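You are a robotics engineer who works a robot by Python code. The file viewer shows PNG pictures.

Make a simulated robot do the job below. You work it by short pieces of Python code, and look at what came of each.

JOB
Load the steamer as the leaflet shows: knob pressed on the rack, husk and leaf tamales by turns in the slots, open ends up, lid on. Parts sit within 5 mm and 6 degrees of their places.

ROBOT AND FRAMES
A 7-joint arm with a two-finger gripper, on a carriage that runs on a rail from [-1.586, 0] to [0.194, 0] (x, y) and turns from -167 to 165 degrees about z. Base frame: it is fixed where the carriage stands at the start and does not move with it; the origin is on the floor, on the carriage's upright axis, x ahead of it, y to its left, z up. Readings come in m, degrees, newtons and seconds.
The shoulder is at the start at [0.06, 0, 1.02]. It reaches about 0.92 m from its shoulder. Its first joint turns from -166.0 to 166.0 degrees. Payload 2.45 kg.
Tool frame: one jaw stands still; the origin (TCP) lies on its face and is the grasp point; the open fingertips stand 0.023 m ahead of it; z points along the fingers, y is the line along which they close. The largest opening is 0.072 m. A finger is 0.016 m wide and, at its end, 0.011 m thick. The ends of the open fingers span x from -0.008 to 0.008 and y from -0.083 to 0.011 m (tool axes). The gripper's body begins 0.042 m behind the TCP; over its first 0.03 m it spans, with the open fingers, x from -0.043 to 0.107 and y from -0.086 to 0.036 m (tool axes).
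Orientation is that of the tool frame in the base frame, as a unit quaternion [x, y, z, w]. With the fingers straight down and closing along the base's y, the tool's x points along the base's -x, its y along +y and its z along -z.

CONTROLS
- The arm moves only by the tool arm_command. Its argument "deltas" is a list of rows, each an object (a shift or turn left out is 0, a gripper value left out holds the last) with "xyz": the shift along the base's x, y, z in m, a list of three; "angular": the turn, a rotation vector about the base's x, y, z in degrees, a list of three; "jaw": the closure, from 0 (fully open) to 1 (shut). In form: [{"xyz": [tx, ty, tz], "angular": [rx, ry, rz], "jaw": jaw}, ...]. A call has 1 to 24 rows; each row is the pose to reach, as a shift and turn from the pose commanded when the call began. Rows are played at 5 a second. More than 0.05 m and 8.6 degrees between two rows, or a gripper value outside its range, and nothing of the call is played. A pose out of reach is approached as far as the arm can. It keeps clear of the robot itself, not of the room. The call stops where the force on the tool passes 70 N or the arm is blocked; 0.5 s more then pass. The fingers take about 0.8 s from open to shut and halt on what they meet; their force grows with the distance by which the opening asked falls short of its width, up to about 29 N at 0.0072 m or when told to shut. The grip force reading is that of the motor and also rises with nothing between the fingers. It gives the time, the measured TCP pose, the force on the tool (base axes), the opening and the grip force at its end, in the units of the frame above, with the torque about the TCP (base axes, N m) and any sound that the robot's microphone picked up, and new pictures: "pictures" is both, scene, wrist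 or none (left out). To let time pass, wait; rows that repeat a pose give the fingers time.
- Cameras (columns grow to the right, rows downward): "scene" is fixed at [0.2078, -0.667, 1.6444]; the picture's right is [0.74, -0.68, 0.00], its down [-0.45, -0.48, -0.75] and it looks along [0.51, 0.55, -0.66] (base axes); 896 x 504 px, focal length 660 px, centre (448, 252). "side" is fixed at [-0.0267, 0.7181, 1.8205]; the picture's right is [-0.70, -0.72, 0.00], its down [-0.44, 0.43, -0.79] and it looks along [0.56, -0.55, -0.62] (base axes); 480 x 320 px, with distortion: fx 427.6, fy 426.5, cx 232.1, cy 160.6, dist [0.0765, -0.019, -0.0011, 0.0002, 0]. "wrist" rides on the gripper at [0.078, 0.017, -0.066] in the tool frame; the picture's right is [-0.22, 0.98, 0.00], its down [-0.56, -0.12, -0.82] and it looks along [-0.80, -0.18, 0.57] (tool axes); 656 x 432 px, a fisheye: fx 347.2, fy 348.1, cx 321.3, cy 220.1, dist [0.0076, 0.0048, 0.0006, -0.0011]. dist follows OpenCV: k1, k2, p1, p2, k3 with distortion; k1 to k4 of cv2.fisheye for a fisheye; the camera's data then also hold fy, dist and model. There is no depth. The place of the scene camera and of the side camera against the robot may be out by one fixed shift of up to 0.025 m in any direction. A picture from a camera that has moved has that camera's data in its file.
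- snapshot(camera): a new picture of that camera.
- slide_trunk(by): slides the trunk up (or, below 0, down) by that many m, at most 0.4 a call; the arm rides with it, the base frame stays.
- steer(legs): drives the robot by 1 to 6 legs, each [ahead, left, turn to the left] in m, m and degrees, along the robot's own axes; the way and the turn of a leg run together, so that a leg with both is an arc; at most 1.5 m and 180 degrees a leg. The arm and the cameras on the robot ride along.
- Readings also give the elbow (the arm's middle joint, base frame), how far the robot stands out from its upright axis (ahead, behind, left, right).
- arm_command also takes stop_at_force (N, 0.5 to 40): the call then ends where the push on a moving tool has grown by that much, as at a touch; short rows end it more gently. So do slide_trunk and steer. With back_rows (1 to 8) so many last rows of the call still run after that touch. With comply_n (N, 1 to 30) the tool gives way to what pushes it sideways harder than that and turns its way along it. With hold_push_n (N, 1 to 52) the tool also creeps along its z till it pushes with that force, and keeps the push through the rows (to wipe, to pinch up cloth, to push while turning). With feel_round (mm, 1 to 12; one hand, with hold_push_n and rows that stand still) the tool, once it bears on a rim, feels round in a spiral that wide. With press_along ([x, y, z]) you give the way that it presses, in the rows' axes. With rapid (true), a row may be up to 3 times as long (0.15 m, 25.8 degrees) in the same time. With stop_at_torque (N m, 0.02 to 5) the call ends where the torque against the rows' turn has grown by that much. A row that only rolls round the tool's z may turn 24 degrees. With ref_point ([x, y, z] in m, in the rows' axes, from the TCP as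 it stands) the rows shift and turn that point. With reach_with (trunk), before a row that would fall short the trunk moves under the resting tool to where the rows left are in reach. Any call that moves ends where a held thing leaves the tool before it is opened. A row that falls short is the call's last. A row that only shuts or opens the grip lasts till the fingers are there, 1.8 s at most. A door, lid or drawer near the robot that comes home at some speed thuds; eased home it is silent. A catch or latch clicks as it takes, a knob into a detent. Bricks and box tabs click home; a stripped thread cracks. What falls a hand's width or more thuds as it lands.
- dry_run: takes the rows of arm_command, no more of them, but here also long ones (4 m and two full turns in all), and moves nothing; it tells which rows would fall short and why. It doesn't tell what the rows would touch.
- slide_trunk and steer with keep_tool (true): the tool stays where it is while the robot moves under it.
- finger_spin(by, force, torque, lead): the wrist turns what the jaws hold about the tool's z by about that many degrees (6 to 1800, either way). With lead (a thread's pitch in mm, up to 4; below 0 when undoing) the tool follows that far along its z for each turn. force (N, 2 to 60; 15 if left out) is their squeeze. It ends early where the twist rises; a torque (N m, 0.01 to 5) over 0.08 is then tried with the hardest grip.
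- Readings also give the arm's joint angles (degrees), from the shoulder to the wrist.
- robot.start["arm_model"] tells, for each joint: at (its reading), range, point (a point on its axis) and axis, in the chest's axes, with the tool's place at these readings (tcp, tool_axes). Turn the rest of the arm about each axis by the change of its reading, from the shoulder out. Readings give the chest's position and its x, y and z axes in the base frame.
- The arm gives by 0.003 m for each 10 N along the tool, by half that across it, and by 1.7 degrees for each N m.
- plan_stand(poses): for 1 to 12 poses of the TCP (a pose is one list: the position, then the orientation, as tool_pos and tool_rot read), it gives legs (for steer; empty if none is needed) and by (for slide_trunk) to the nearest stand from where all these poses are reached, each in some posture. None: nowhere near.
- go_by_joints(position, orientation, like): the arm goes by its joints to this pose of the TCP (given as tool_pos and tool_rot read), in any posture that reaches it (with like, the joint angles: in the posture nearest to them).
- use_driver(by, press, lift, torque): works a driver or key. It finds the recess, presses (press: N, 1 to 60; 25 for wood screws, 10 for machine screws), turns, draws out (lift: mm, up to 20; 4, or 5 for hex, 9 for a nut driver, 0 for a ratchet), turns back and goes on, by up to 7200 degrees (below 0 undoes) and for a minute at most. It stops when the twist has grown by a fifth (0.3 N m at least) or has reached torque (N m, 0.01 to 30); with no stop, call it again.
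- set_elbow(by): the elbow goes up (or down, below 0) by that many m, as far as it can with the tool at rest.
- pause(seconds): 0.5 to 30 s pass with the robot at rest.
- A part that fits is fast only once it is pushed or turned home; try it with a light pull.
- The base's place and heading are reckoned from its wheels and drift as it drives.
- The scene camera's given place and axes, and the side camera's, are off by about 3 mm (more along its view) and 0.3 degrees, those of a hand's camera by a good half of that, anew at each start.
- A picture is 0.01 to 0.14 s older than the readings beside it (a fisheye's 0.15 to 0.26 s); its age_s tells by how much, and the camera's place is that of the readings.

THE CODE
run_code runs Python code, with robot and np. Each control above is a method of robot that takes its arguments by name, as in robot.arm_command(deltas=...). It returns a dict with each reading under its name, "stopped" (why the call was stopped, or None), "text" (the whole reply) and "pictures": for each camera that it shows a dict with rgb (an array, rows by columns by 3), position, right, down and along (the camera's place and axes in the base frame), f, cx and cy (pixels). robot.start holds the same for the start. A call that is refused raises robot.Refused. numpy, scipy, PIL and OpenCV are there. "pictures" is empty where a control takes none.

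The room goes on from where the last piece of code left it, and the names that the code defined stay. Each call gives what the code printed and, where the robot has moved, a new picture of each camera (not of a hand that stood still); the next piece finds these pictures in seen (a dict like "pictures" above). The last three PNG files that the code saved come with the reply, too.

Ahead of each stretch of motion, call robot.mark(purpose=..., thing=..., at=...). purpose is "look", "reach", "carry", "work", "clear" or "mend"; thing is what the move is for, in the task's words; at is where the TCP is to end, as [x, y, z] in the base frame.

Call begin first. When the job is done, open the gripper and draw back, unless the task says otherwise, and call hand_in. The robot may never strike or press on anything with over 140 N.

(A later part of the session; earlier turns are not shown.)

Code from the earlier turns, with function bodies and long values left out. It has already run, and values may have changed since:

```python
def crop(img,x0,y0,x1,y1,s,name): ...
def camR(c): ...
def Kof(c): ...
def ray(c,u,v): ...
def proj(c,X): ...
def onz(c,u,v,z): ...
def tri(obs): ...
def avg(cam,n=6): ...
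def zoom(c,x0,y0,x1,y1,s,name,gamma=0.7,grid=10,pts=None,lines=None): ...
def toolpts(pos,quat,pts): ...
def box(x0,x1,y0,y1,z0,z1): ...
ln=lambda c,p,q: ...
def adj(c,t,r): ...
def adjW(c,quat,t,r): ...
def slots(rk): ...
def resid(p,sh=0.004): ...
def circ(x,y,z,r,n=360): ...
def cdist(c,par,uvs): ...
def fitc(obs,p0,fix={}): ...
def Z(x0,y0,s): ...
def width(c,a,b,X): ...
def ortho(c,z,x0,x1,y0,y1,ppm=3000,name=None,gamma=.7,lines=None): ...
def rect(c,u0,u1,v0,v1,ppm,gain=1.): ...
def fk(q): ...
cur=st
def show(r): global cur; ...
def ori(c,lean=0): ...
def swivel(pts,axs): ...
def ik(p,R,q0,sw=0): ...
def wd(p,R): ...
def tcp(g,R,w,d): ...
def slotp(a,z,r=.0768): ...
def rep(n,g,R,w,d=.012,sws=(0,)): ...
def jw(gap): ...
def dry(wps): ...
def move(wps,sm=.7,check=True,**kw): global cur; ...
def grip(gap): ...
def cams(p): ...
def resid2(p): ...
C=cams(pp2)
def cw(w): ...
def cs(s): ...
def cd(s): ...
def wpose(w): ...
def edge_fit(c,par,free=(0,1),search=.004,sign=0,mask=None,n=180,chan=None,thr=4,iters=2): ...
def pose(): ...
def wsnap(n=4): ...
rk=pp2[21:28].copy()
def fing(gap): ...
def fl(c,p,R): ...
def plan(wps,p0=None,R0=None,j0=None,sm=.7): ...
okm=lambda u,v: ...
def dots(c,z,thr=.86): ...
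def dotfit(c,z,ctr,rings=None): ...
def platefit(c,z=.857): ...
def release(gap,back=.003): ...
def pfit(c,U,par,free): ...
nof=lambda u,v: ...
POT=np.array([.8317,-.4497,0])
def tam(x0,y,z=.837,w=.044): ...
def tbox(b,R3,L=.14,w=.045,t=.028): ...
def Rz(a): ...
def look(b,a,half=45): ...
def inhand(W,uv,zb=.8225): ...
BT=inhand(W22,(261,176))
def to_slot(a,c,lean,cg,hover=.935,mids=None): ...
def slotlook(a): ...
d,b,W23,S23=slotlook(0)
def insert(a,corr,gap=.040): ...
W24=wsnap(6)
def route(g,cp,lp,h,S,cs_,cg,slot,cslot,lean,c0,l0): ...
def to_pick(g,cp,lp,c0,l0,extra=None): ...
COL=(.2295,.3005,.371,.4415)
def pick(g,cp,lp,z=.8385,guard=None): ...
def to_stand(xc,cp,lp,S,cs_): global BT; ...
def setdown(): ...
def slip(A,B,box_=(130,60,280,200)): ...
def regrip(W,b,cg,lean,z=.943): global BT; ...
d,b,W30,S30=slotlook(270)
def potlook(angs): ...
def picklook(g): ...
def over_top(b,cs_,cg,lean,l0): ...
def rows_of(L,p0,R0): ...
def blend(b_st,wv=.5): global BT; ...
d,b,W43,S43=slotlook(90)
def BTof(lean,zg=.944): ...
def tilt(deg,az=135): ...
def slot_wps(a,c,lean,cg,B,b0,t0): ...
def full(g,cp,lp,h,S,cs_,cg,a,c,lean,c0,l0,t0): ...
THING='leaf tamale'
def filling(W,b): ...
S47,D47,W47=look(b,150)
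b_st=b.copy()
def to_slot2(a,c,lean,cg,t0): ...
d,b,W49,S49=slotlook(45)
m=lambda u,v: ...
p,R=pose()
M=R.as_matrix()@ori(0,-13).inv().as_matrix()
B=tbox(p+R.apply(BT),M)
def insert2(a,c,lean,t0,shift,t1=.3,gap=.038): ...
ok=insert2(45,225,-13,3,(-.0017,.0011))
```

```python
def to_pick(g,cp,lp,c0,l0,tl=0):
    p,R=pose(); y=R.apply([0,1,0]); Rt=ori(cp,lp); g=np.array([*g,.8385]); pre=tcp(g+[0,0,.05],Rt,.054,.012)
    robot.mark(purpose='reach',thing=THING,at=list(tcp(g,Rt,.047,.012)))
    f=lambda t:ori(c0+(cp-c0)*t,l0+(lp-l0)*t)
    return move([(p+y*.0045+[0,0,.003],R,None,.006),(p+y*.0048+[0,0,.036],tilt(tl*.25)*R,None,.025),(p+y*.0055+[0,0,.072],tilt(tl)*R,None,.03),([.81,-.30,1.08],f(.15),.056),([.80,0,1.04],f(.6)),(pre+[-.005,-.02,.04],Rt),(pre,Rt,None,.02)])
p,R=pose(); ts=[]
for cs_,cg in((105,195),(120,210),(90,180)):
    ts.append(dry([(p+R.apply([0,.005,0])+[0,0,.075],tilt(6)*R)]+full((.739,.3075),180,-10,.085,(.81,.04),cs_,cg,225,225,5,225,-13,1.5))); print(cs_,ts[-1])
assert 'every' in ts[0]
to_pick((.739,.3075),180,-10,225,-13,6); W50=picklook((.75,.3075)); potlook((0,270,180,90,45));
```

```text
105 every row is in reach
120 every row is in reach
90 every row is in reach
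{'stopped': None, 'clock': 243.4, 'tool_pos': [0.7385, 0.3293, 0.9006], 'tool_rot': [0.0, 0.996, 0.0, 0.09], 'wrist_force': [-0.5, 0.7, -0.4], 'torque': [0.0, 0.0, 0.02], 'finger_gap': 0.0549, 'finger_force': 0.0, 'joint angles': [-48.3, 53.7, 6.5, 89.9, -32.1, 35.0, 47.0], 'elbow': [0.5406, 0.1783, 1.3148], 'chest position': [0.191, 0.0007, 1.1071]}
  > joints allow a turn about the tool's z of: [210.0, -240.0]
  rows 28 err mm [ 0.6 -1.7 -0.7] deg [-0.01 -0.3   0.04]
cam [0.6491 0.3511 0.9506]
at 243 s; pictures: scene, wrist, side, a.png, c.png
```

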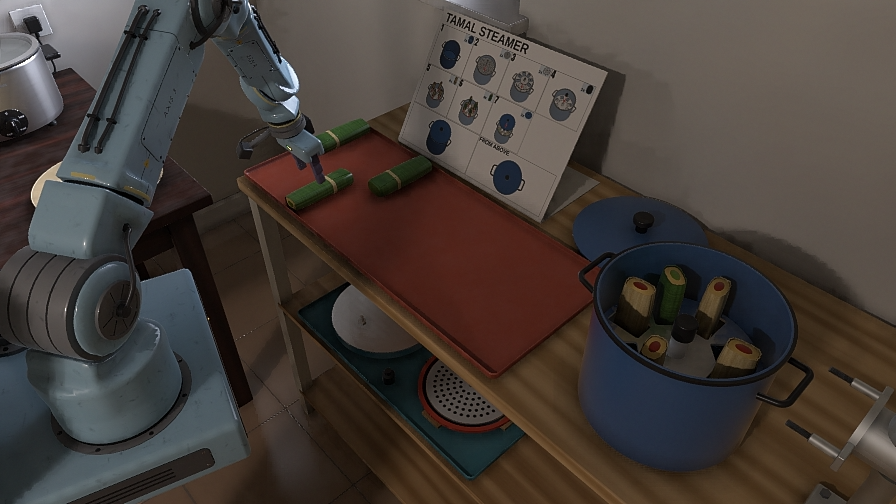

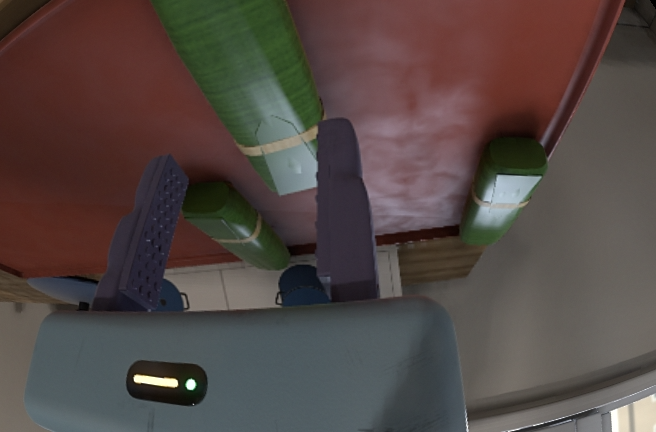

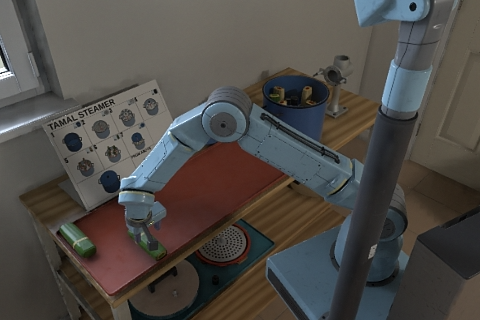

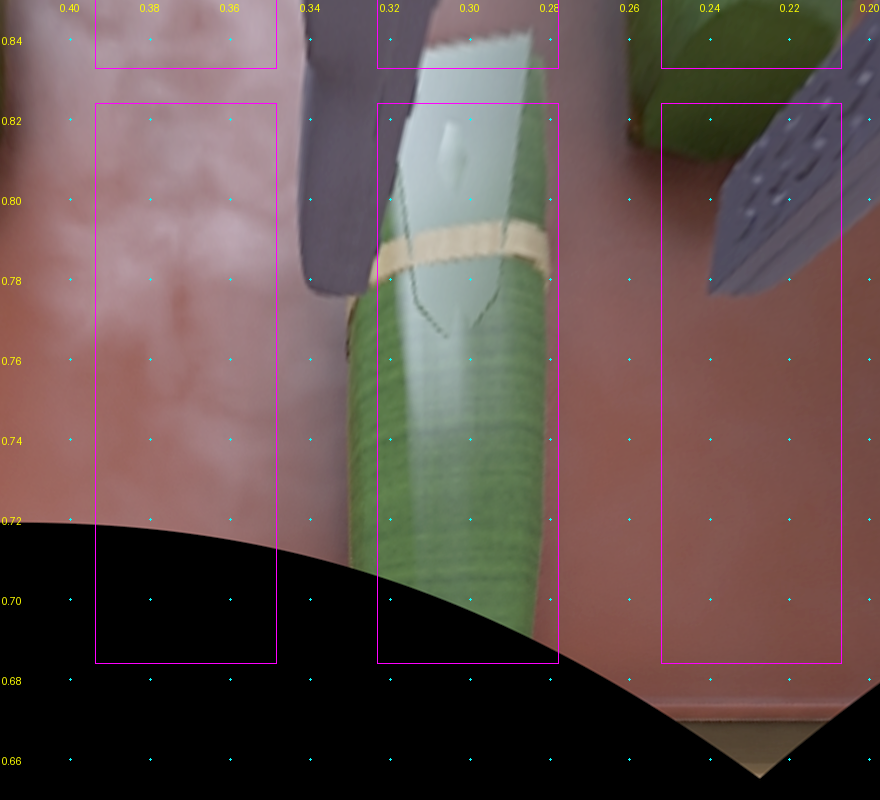

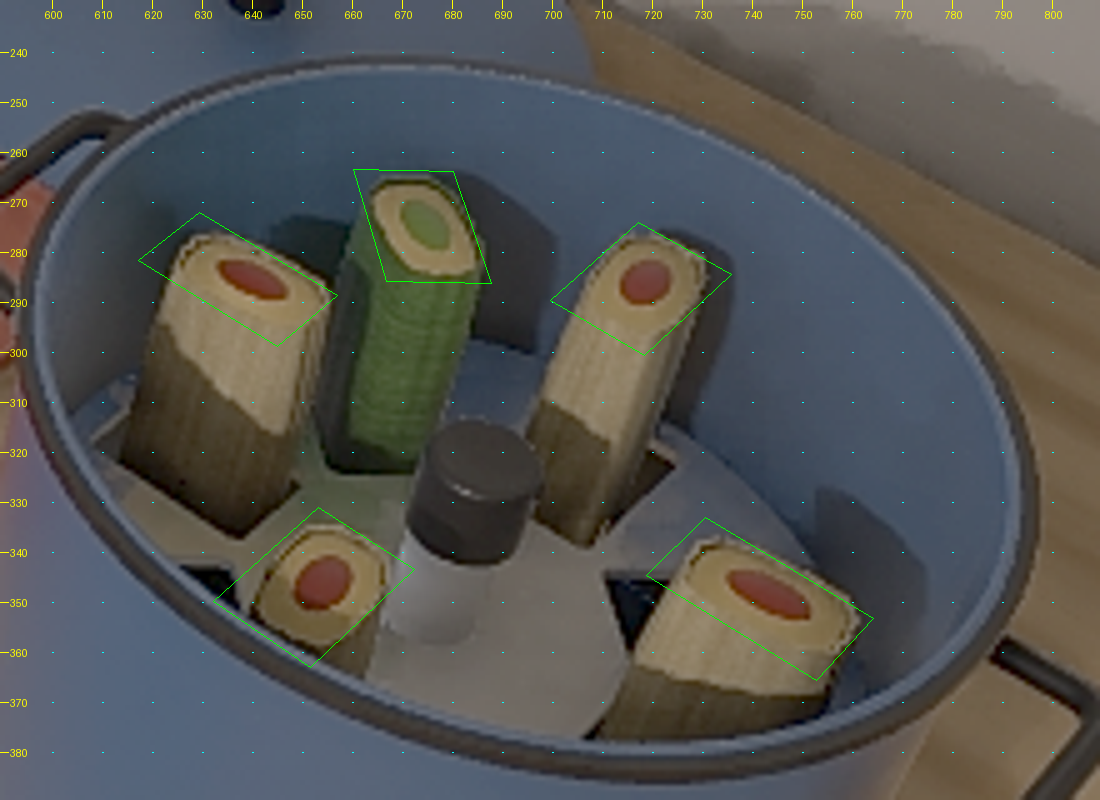

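```python
pick((.738,.3075),180,-10); W51=wsnap(); assert .042<cur['finger_gap']<.047
to_stand(.822,180,-10,(.81,.04),105); W52=wsnap(); slip(W51,W52)
p,R=pose(); print(dry([(p+[0,0,-.012],R)]+full((.739,.3075),180,-10,.085,(.81,.04),105,195,225,225,12,225,-13,2)[7:]))
```

```text
{'stopped': None, 'clock': 245.3, 'tool_pos': [0.7371, 0.33, 0.8529], 'tool_rot': [-0.002, 0.996, -0.003, 0.087], 'wrist_force': [0.3, 0.5, -1.3], 'torque': [0.0, 0.01, 0.01], 'finger_gap': 0.0549, 'finger_force': 0.1, 'joint angles': [-49.4, 59.0, 4.9, 88.9, -31.7, 30.4, 49.6], 'elbow': [0.5526, 0.1935, 1.2863], 'chest position': [0.1911, 0.0007, 1.1071]}
  > joints allow a turn about the tool's z of: [200.0, -240.0]
  rows 8 err mm [-0.5  2.   0.5] deg [-0.34  0.03  0.19]
{'stopped': None, 'clock': 246.1, 'tool_pos': [0.737, 0.3298, 0.853], 'tool_rot': [-0.002, 0.996, -0.003, 0.087], 'wrist_force': [0.2, -0.6, -0.5], 'torque': [-0.03, -0.01, -0.02], 'finger_gap': 0.0448, 'finger_force': 25.6, 'joint angles': [-49.4, 59.0, 4.9, 88.9, -31.7, 30.4, 49.5], 'elbow': [0.5526, 0.1935, 1.2863], 'chest position': [0.191, 0.0006, 1.1071]}
  > mean force: [0.16, -0.3, -0.13]
  > joints allow a turn about the tool's z of: [200.0, -240.0]
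{'stopped': None, 'clock': 250.9, 'tool_pos': [0.8373, 0.0289, 0.9167], 'tool_rot': [0.471, 0.606, 0.391, -0.508], 'wrist_force': [-0.2, 0.2, -1.1], 'torque': [0.0, -0.02, 0.03], 'finger_gap': 0.0442, 'finger_force': 25.6, 'joint angles': [10.2, 79.9, 30.3, 62.5, 6.2, 102.9, 16.0], 'elbow': [0.6256, -0.1765, 1.1464], 'chest position': [0.1912, 0.0007, 1.1072]}
  > joints allow a turn about the tool's z of: [210.0, -230.0]
  rows 23 err mm [ 0.4 -0.3 -0.3] deg [-0.27  0.17 -0.44]
every row is in reach
at 251 s; pictures: scene, wrist, side, s.png
```

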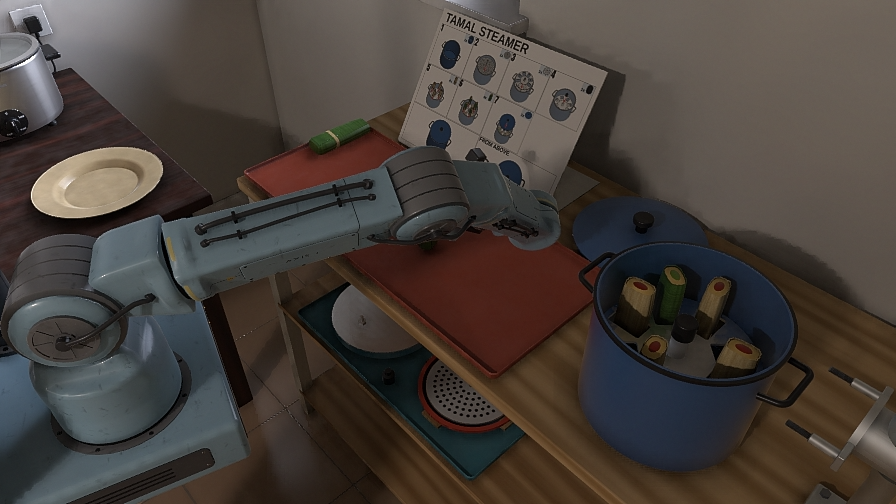

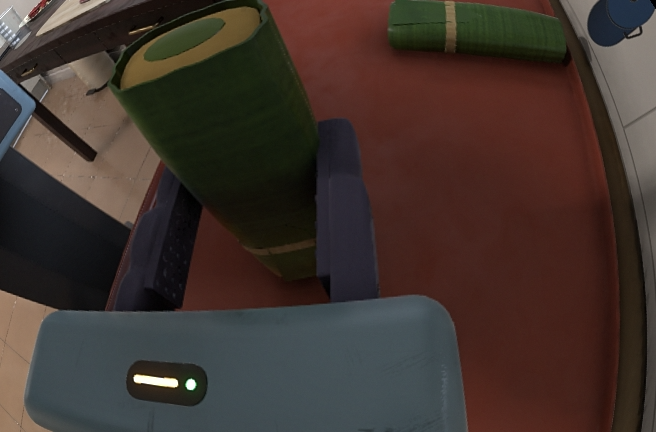

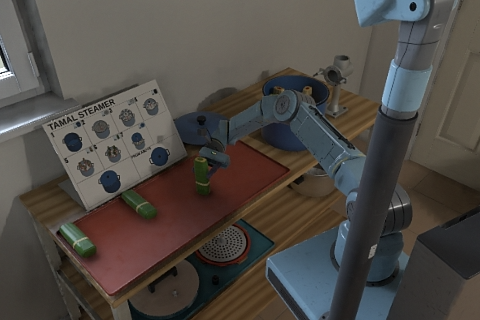

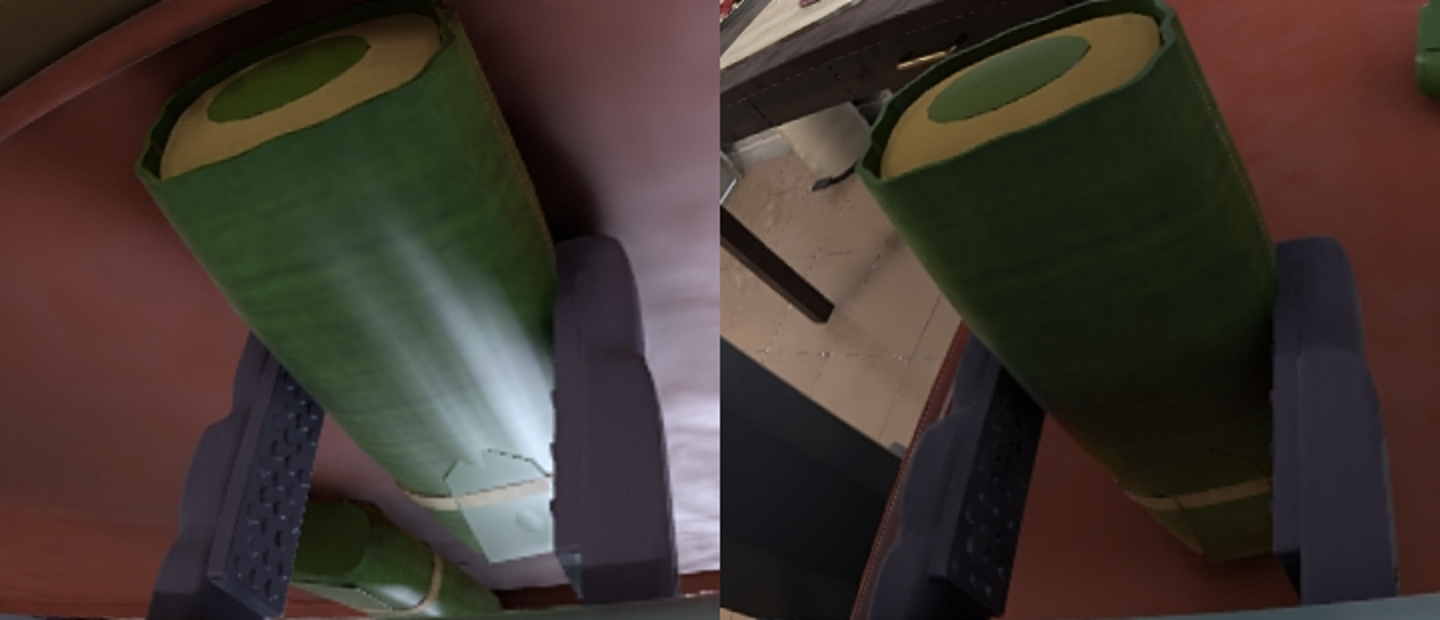

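```python
b=setdown(); W53=wsnap(); over_top(b,105,195,12,80); S54,D54,W54=look(b,195); print(onz(W54,*filling(W54,b),.961),b)
```

```text
{'stopped': "stopped in row 4: the force on the tool changed by as much as was asked; the commanded pose now lies on the row's line, as far along as the tool got", 'clock': 252.2, 'tool_pos': [0.8367, 0.0278, 0.914], 'tool_rot': [0.471, 0.606, 0.391, -0.508], 'wrist_force': [0.1, 0.5, -2.3], 'torque': [-0.01, -0.05, 0.03], 'finger_gap': 0.0442, 'finger_force': 25.5, 'joint angles': [10.1, 80.3, 30.2, 62.2, 6.1, 102.9, 15.9], 'elbow': [0.6238, -0.1724, 1.1431], 'chest position': [0.1911, 0.0007, 1.1072]}
  > joints allow a turn about the tool's z of: [210.0, -230.0]
  > stopped in row 4: the force on the tool changed by as much as was asked; the commanded pose now lies on the row's line, as far along as the tool got
bottom [0.8104 0.0389 0.8255]
{'stopped': None, 'clock': 252.8, 'tool_pos': [0.8368, 0.0279, 0.9143], 'tool_rot': [0.47, 0.607, 0.39, -0.508], 'wrist_force': [0.2, -0.5, -0.3], 'torque': [0.02, -0.02, -0.02], 'finger_gap': 0.0583, 'finger_force': 0.1, 'joint angles': [10.1, 80.3, 30.2, 62.1, 6.1, 102.9, 15.9], 'elbow': [0.6238, -0.1724, 1.1431], 'chest position': [0.1911, 0.0007, 1.1073]}
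  > mean force: [0.24, -0.01, -0.26]
  > joints allow a turn about the tool's z of: [210.0, -230.0]
{'stopped': None, 'clock': 257.7, 'tool_pos': [0.8089, 0.0587, 1.0014], 'tool_rot': [-0.13, 0.986, -0.014, -0.108], 'wrist_force': [-0.7, 0.1, -1.2], 'torque': [0.02, 0.0, 0.0], 'finger_gap': 0.0476, 'finger_force': 0.0, 'joint angles': [-6.9, 51.1, 28.8, 81.1, -46.9, 79.3, -11.5], 'elbow': [0.5855, -0.0461, 1.3367], 'chest position': [0.1914, -0.0006, 1.1108]}
  > joints allow a turn about the tool's z of: [300.0, -170.0]
  rows 22 err mm [ 0.7 -0.3  0. ] deg [-0.07  0.5   0.01]
filling [264.5 131.8] [  34   44 1060] pred (np.int64(266), np.int64(134))
[0.8092 0.0384 0.961 ] [0.8104 0.0389 0.8225]
at 258 s; pictures: scene, wrist, side, a.png, c.png
```

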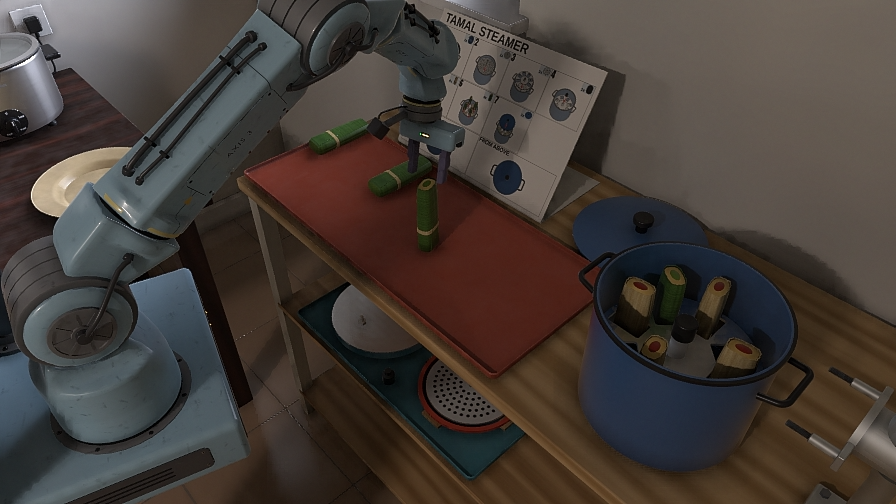

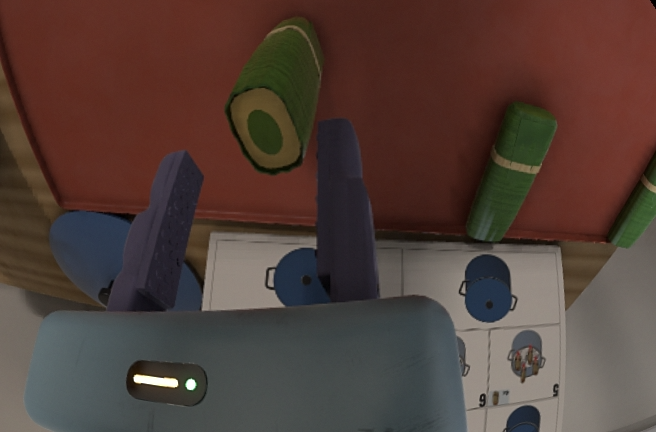

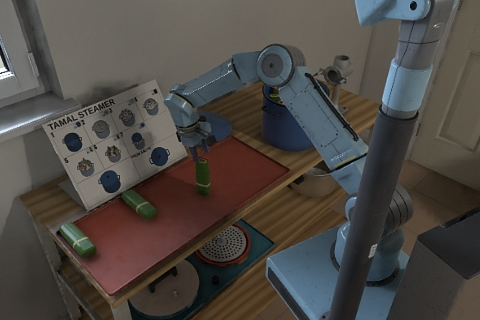

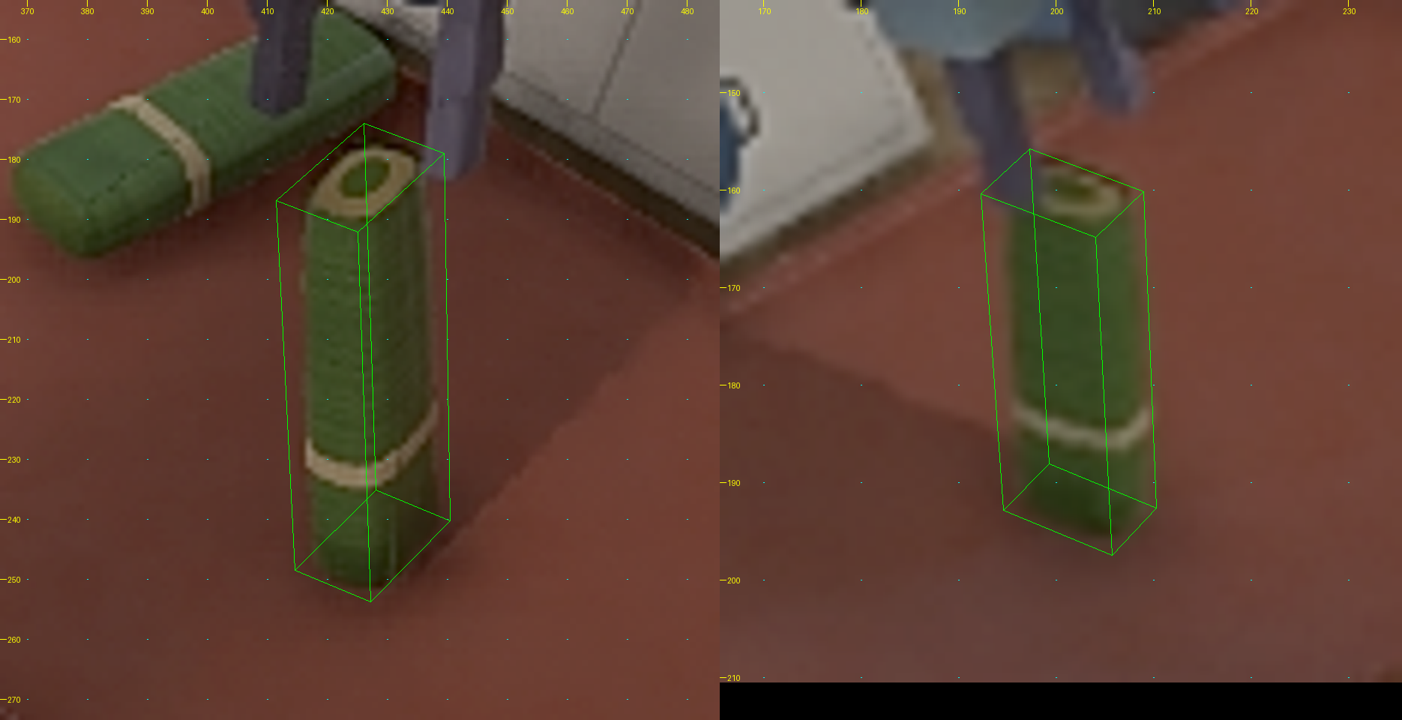

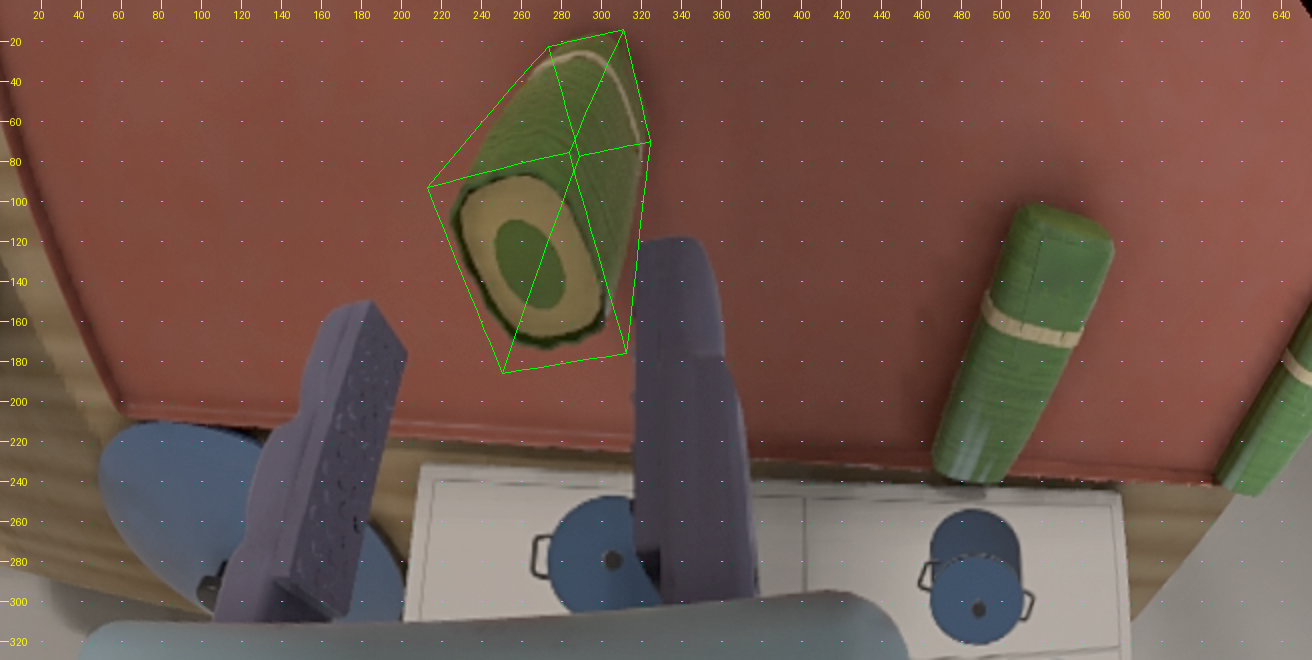

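```python
b_st=b.copy(); W55=regrip(W54,b,195,12,.944); blend(b_st,.7)
def slotlook2(a,lean):
    W=wsnap(8); p,R=pose(); b=p+R.apply(BT); m=lambda u,v: not(v>292 or (155<u<385 and v>60))
    print('rim',edge_fit(W,[.8303,-.4495,1.0185,.117],(0,1),search=.003,sign=1,thr=1.,mask=m)[::2])
    print('disc',edge_fit(W,[*POT[:2],.9226,.1127],(0,1),search=.003,sign=-1,thr=1,mask=m)[::2]); print('bottom',b,'minus slot',((b-slotp(a+.2,b[2]))*1000).round(1))
    B=tbox(b,R.as_matrix()@ori(0,lean).inv().as_matrix()); fine=lambda l:np.concatenate([np.linspace(l[i],l[i+1],12) for i in range(len(l)-1)])
    zoom(W,100,0,560,290,3,'c.png',grid=20,gamma=.5,lines=[proj(W,s[[0,1,2,3,0]]) for s in slots(rk)],pts=proj(W,fine(B[0])))
    S=cs(avg('scene')); zoom(S,590,210,810,390,5,'a.png',gamma=.55,lines=[proj(S,l) for l in B]+[proj(S,slots(rk)[a//45][[0,1,2,3,0]])]); return W,S
to_slot2(225,225,12,195,2); W56,S56=slotlook2(225,12)
```

```text
filling [264.5 131.8] [  34   44 1060] pred (np.int64(266), np.int64(134))
[0.8092 0.0384 0.961 ] [0.8104 0.0389 0.8225]
{'stopped': None, 'clock': 259.4, 'tool_pos': [0.8088, 0.0512, 0.9574], 'tool_rot': [-0.128, 0.986, -0.017, -0.101], 'wrist_force': [0.5, -0.1, -0.5], 'torque': [0.0, 0.01, -0.02], 'finger_gap': 0.0402, 'finger_force': 0.1, 'joint angles': [-6.8, 54.4, 27.6, 82.7, -46.8, 72.6, -8.1], 'elbow': [0.5994, -0.0499, 1.3194], 'chest position': [0.1913, -0.0006, 1.1108]}
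  > joints allow a turn about the tool's z of: [300.0, -170.0]
  rows 8 err mm [-0.5  0.7  0.2] deg [-0.32 -0.31 -0.17]
{'stopped': None, 'clock': 260.2, 'tool_pos': [0.8088, 0.0511, 0.9575], 'tool_rot': [-0.128, 0.986, -0.017, -0.101], 'wrist_force': [-0.2, -0.9, -0.1], 'torque': [-0.03, 0.01, 0.02], 'finger_gap': 0.0264, 'finger_force': 22.9, 'joint angles': [-6.8, 54.4, 27.6, 82.7, -46.9, 72.6, -8.1], 'elbow': [0.5994, -0.0499, 1.3194], 'chest position': [0.1913, -0.0006, 1.1108]}
  > mean force: [0.03, -0.32, 0.1]
  > joints allow a turn about the tool's z of: [300.0, -170.0]
filling [271.6 201.1] [  48   53 1797] pred (np.int64(264), np.int64(207))
seen y -0.0118 gap/2 0.0132
[-0.0241 -0.0127  0.1315]
by stand [-0.0259 -0.0147  0.1311] by eye [-0.0241 -0.0127  0.1315]
{'stopped': None, 'clock': 266.0, 'tool_pos': [0.7675, -0.4945, 1.0689], 'tool_rot': [-0.382, 0.918, -0.057, -0.09], 'wrist_force': [0.5, 1.1, -0.9], 'torque': [0.03, -0.03, 0.05], 'finger_gap': 0.0264, 'finger_force': 28.5, 'joint angles': [30.0, 62.3, 19.1, 39.0, -59.1, 97.4, -105.9], 'elbow': [0.5264, -0.2758, 1.2632], 'chest position': [0.1913, -0.0001, 1.1078]}
  > joints allow a turn about the tool's z of: [290.0, -70.0]
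  rows 26 err mm [-1.1 -1.  -0.4] deg [-0.06  0.    0.23]
rim (array([ 0.8278, -0.4499,  1.0185,  0.117 ]), (99, 70, np.float64(0.3)))
disc (array([ 0.8317, -0.4495,  0.9226,  0.1127]), (73, 48, np.float64(0.29)))
bottom [ 0.7763 -0.5051  0.9346] minus slot [-1.3 -0.9  0. ]
at 266 s; pictures: scene, wrist, side, c.png, a.png
```

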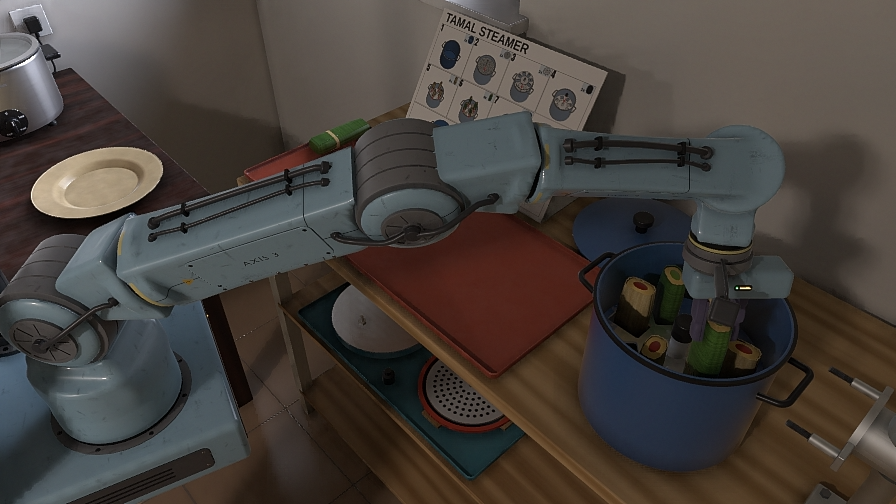

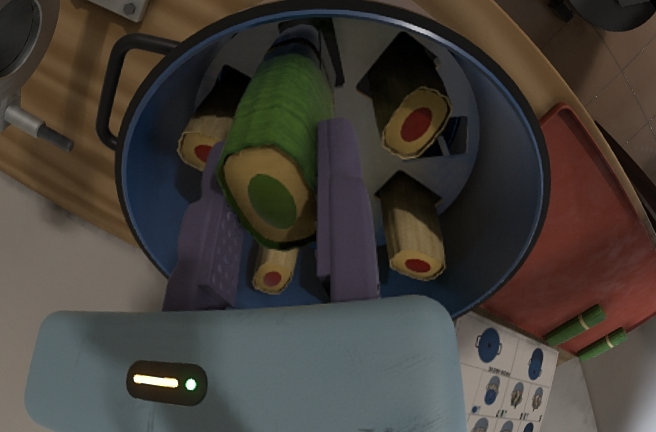

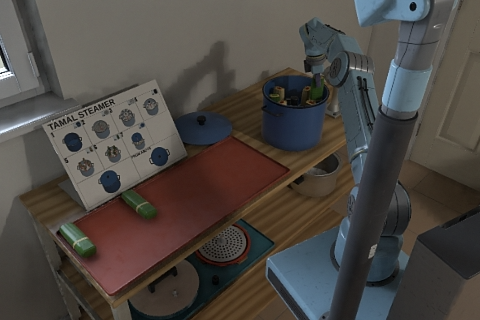

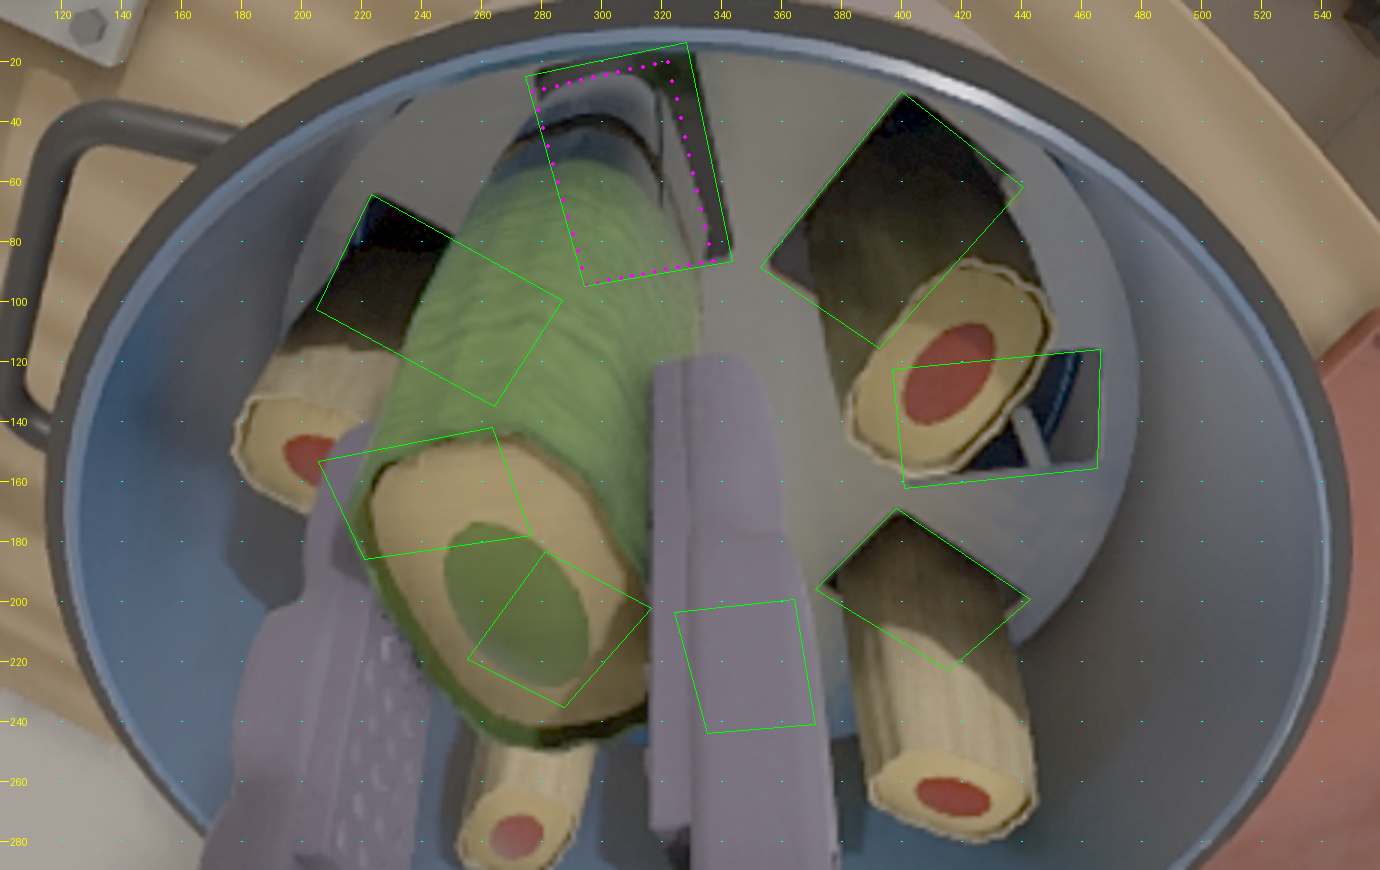

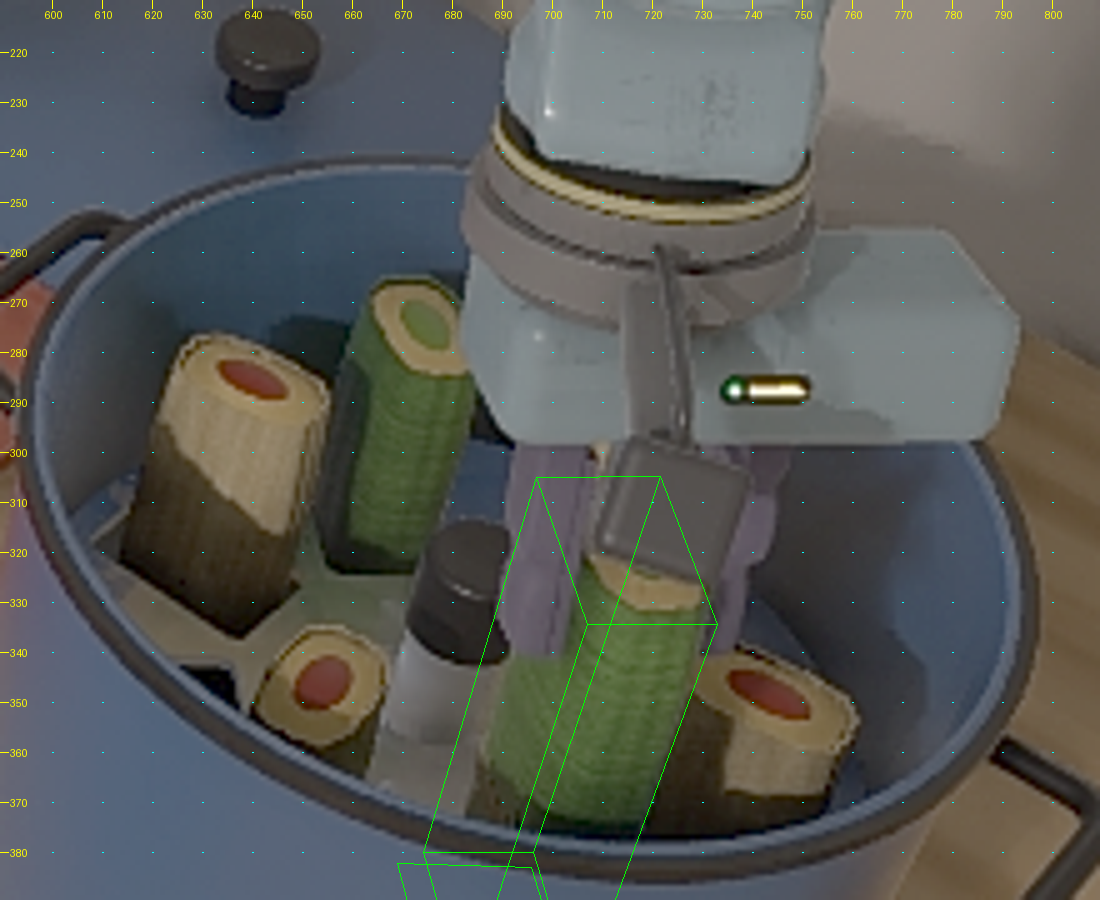

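```python
import inspect
ok=insert2(225,225,12,2,(-.0005,.0003)); print(ok)
```

```text
{'stopped': "stopped in row 19: the force on the tool changed by as much as was asked; the commanded pose now lies on the row's line, as far along as the tool got", 'clock': 270.3, 'tool_pos': [0.772, -0.4953, 0.9935], 'tool_rot': [-0.38, 0.919, -0.041, -0.098], 'wrist_force': [-0.5, 0.6, 0.3], 'torque': [0.02, -0.01, -0.01], 'finger_gap': 0.0264, 'finger_force': 28.9, 'joint angles': [30.4, 68.9, 21.7, 38.5, -60.9, 93.3, -102.0], 'elbow': [0.5342, -0.2875, 1.2179], 'chest position': [0.1914, -0.0001, 1.1073]}
  > joints allow a turn about the tool's z of: [290.0, -70.0]
  > stopped in row 19: the force on the tool changed by as much as was asked; the commanded pose now lies on the row's line, as far along as the tool got
  rows 19 err mm [0.4 0.2 6.6] deg [ 0.04  0.29 -0.22]
bottom [ 0.7771 -0.5039  0.8576] minus slot [-0.   0.   0.6]
{'stopped': None, 'clock': 270.8, 'tool_pos': [0.772, -0.4952, 0.9937], 'tool_rot': [-0.38, 0.919, -0.041, -0.098], 'wrist_force': [-0.6, -0.2, 0.3], 'torque': [-0.02, 0.02, 0.03], 'finger_gap': 0.0383, 'finger_force': 0.2, 'joint angles': [30.4, 69.0, 21.7, 38.5, -60.9, 93.3, -102.0], 'elbow': [0.5342, -0.2875, 1.2179], 'chest position': [0.1912, -0.0, 1.1073]}
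  > mean force: [0.06, -0.05, -0.41]
  > joints allow a turn about the tool's z of: [290.0, -70.0]
True
at 271 s; pictures: scene, wrist, side
```

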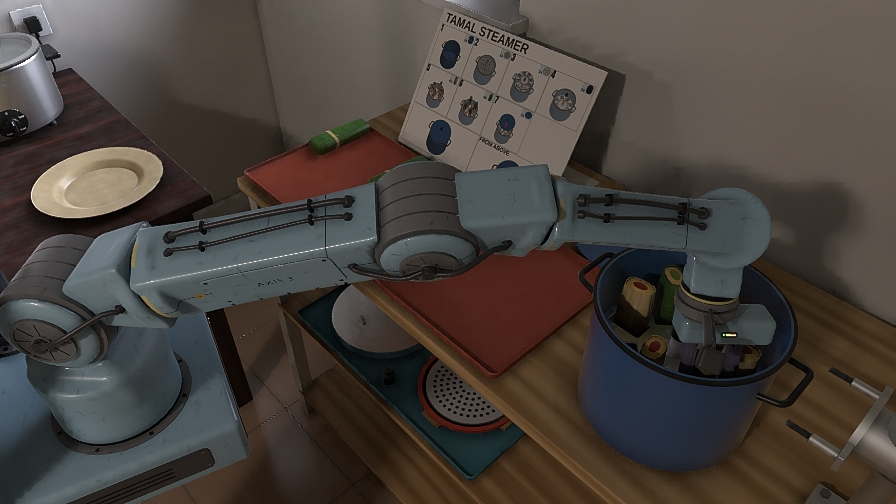

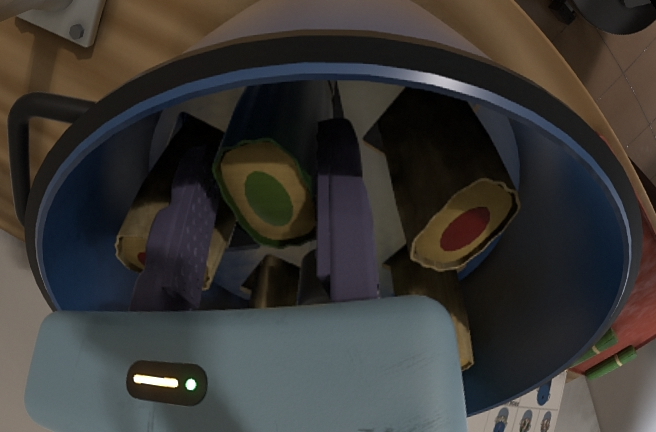

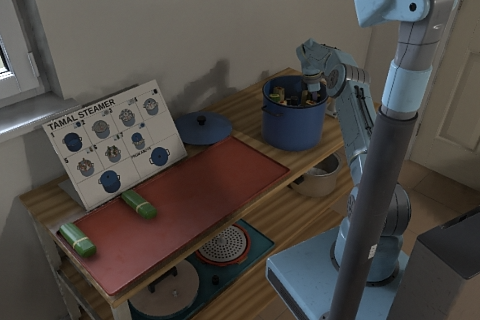

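```python
p,R=pose()
def T_(name,*a):
    try: t=dry([(p+[0,0,.075],tilt(3)*R)]+full(*a))
    except Exception as e: t='EXC '+str(e)
    print(name,a[1:2],a[4:10],'->',t[:420].replace('\n',' | ')); print()
g=(.917,.230)
for cp,S,cs_,cg,c in [(0,(.81,.05),60,-30,-45),(0,(.81,.05),45,-45,-45),(0,(.81,.05),0,-90,-45),(360,(.81,.05),240,330,315),(360,(.81,.05),315,225,315),(360,(.81,.05),360,270,315),(360,(.81,.05),420,330,315)]:
    T_('',g,cp,-3,.0845,S,cs_,cg,315,c,38,225,12,0)
```

```text
(0,) ((0.81, 0.05), 60, -30, 315, -45, 38) -> every row is in reach

 (0,) ((0.81, 0.05), 45, -45, 315, -45, 38) -> every row is in reach

 (0,) ((0.81, 0.05), 0, -90, 315, -45, 38) -> every row is in reach

 (360,) ((0.81, 0.05), 240, 330, 315, 315, 38) -> every row is in reach

 (360,) ((0.81, 0.05), 315, 225, 315, 315, 38) -> every row is in reach

 (360,) ((0.81, 0.05), 360, 270, 315, 315, 38) -> would fall short: row 7, 8, 9, 10 (row 7: joint 5 at its end (1 is at the shoulder); short by 0.07 m and 38.0 degrees; another posture of the arm reaches the last pose; with reach_with the robot looks for a place from which the rows are in reach)

 (360,) ((0.81, 0.05), 420, 330, 315, 315, 38) -> every row is in reach
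at 271 s; pictures: scene, wrist, side
```

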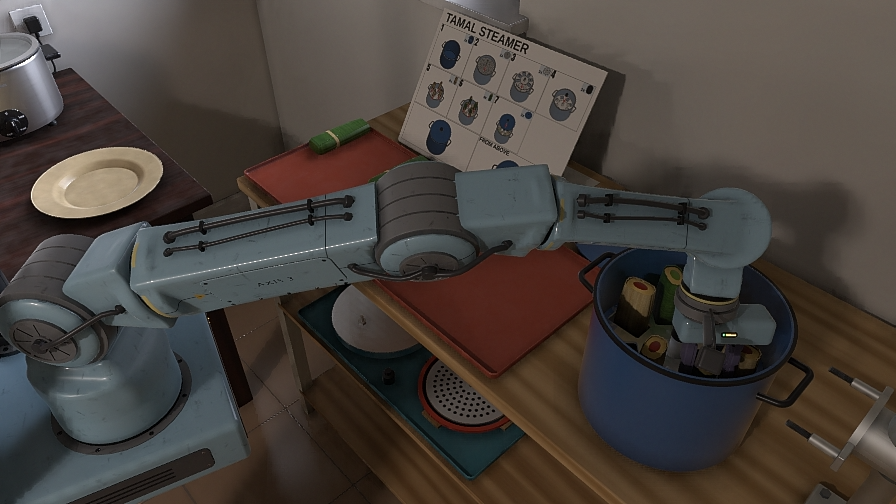

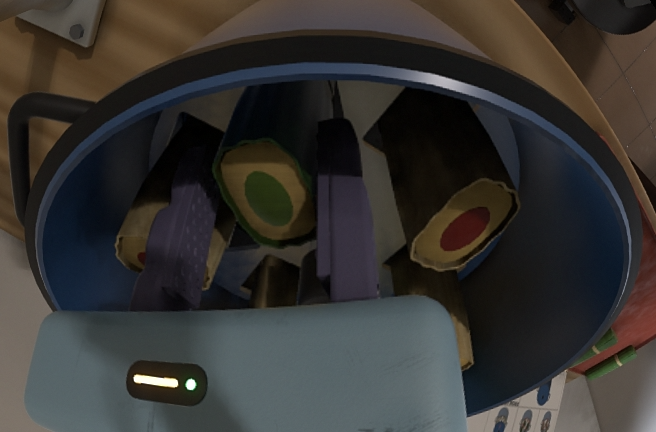

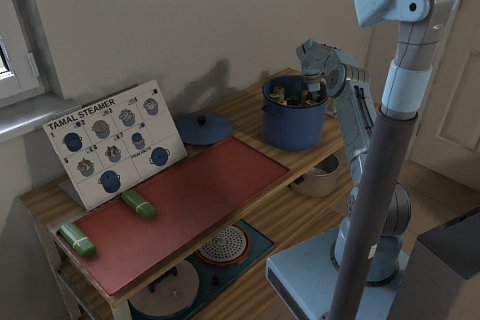

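```python
import types
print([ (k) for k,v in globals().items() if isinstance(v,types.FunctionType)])
print(COL)
print(robot.start['arm_model'])
print(cur['text'])
p0,R0=pose(); r=robot.dry_run(deltas=rows_of([(np.array(w[0]),w[1],0.) for w in [(p+[0,0,.075],tilt(3)*R)]],p0,R0)); print(r)
```

```text
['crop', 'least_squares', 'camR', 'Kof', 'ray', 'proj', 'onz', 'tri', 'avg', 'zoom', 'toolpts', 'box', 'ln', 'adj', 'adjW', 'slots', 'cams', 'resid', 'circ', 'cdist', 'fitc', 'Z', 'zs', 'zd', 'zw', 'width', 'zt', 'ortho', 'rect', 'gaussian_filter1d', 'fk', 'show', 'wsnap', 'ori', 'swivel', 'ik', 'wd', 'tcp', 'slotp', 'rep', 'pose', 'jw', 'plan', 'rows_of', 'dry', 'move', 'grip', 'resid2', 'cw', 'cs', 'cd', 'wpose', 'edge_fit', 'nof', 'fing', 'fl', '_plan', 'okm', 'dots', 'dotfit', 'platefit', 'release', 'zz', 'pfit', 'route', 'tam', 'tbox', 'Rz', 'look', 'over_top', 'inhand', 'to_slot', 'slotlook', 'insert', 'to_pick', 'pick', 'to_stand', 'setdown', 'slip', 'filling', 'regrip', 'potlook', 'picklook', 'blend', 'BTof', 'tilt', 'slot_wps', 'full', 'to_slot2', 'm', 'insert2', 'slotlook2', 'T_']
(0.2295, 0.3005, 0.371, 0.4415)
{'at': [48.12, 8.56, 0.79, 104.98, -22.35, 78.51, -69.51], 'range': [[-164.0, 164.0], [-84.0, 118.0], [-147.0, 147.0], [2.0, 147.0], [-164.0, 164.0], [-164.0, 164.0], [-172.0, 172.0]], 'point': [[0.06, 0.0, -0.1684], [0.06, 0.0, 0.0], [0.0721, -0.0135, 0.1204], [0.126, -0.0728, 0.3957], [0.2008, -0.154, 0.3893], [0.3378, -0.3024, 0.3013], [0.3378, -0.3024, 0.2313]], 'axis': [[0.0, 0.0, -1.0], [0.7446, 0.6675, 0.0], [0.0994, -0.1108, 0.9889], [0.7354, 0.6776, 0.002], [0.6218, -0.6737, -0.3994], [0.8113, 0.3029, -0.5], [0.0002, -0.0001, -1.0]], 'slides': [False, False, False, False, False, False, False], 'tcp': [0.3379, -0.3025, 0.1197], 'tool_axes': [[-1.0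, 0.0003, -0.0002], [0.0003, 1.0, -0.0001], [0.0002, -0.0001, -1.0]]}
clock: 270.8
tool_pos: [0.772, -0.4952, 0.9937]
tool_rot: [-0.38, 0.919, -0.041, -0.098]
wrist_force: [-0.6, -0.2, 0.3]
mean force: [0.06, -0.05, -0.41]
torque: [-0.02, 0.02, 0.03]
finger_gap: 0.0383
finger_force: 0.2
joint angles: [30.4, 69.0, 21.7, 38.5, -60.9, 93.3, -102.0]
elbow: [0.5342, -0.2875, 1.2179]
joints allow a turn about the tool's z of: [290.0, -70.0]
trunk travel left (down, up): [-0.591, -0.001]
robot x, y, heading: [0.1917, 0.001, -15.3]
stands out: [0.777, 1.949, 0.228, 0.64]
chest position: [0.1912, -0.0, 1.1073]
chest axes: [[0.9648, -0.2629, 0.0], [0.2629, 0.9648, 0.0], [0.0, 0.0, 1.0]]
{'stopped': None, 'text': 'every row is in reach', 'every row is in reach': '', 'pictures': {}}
at 271 s; pictures: scene, wrist, side
```

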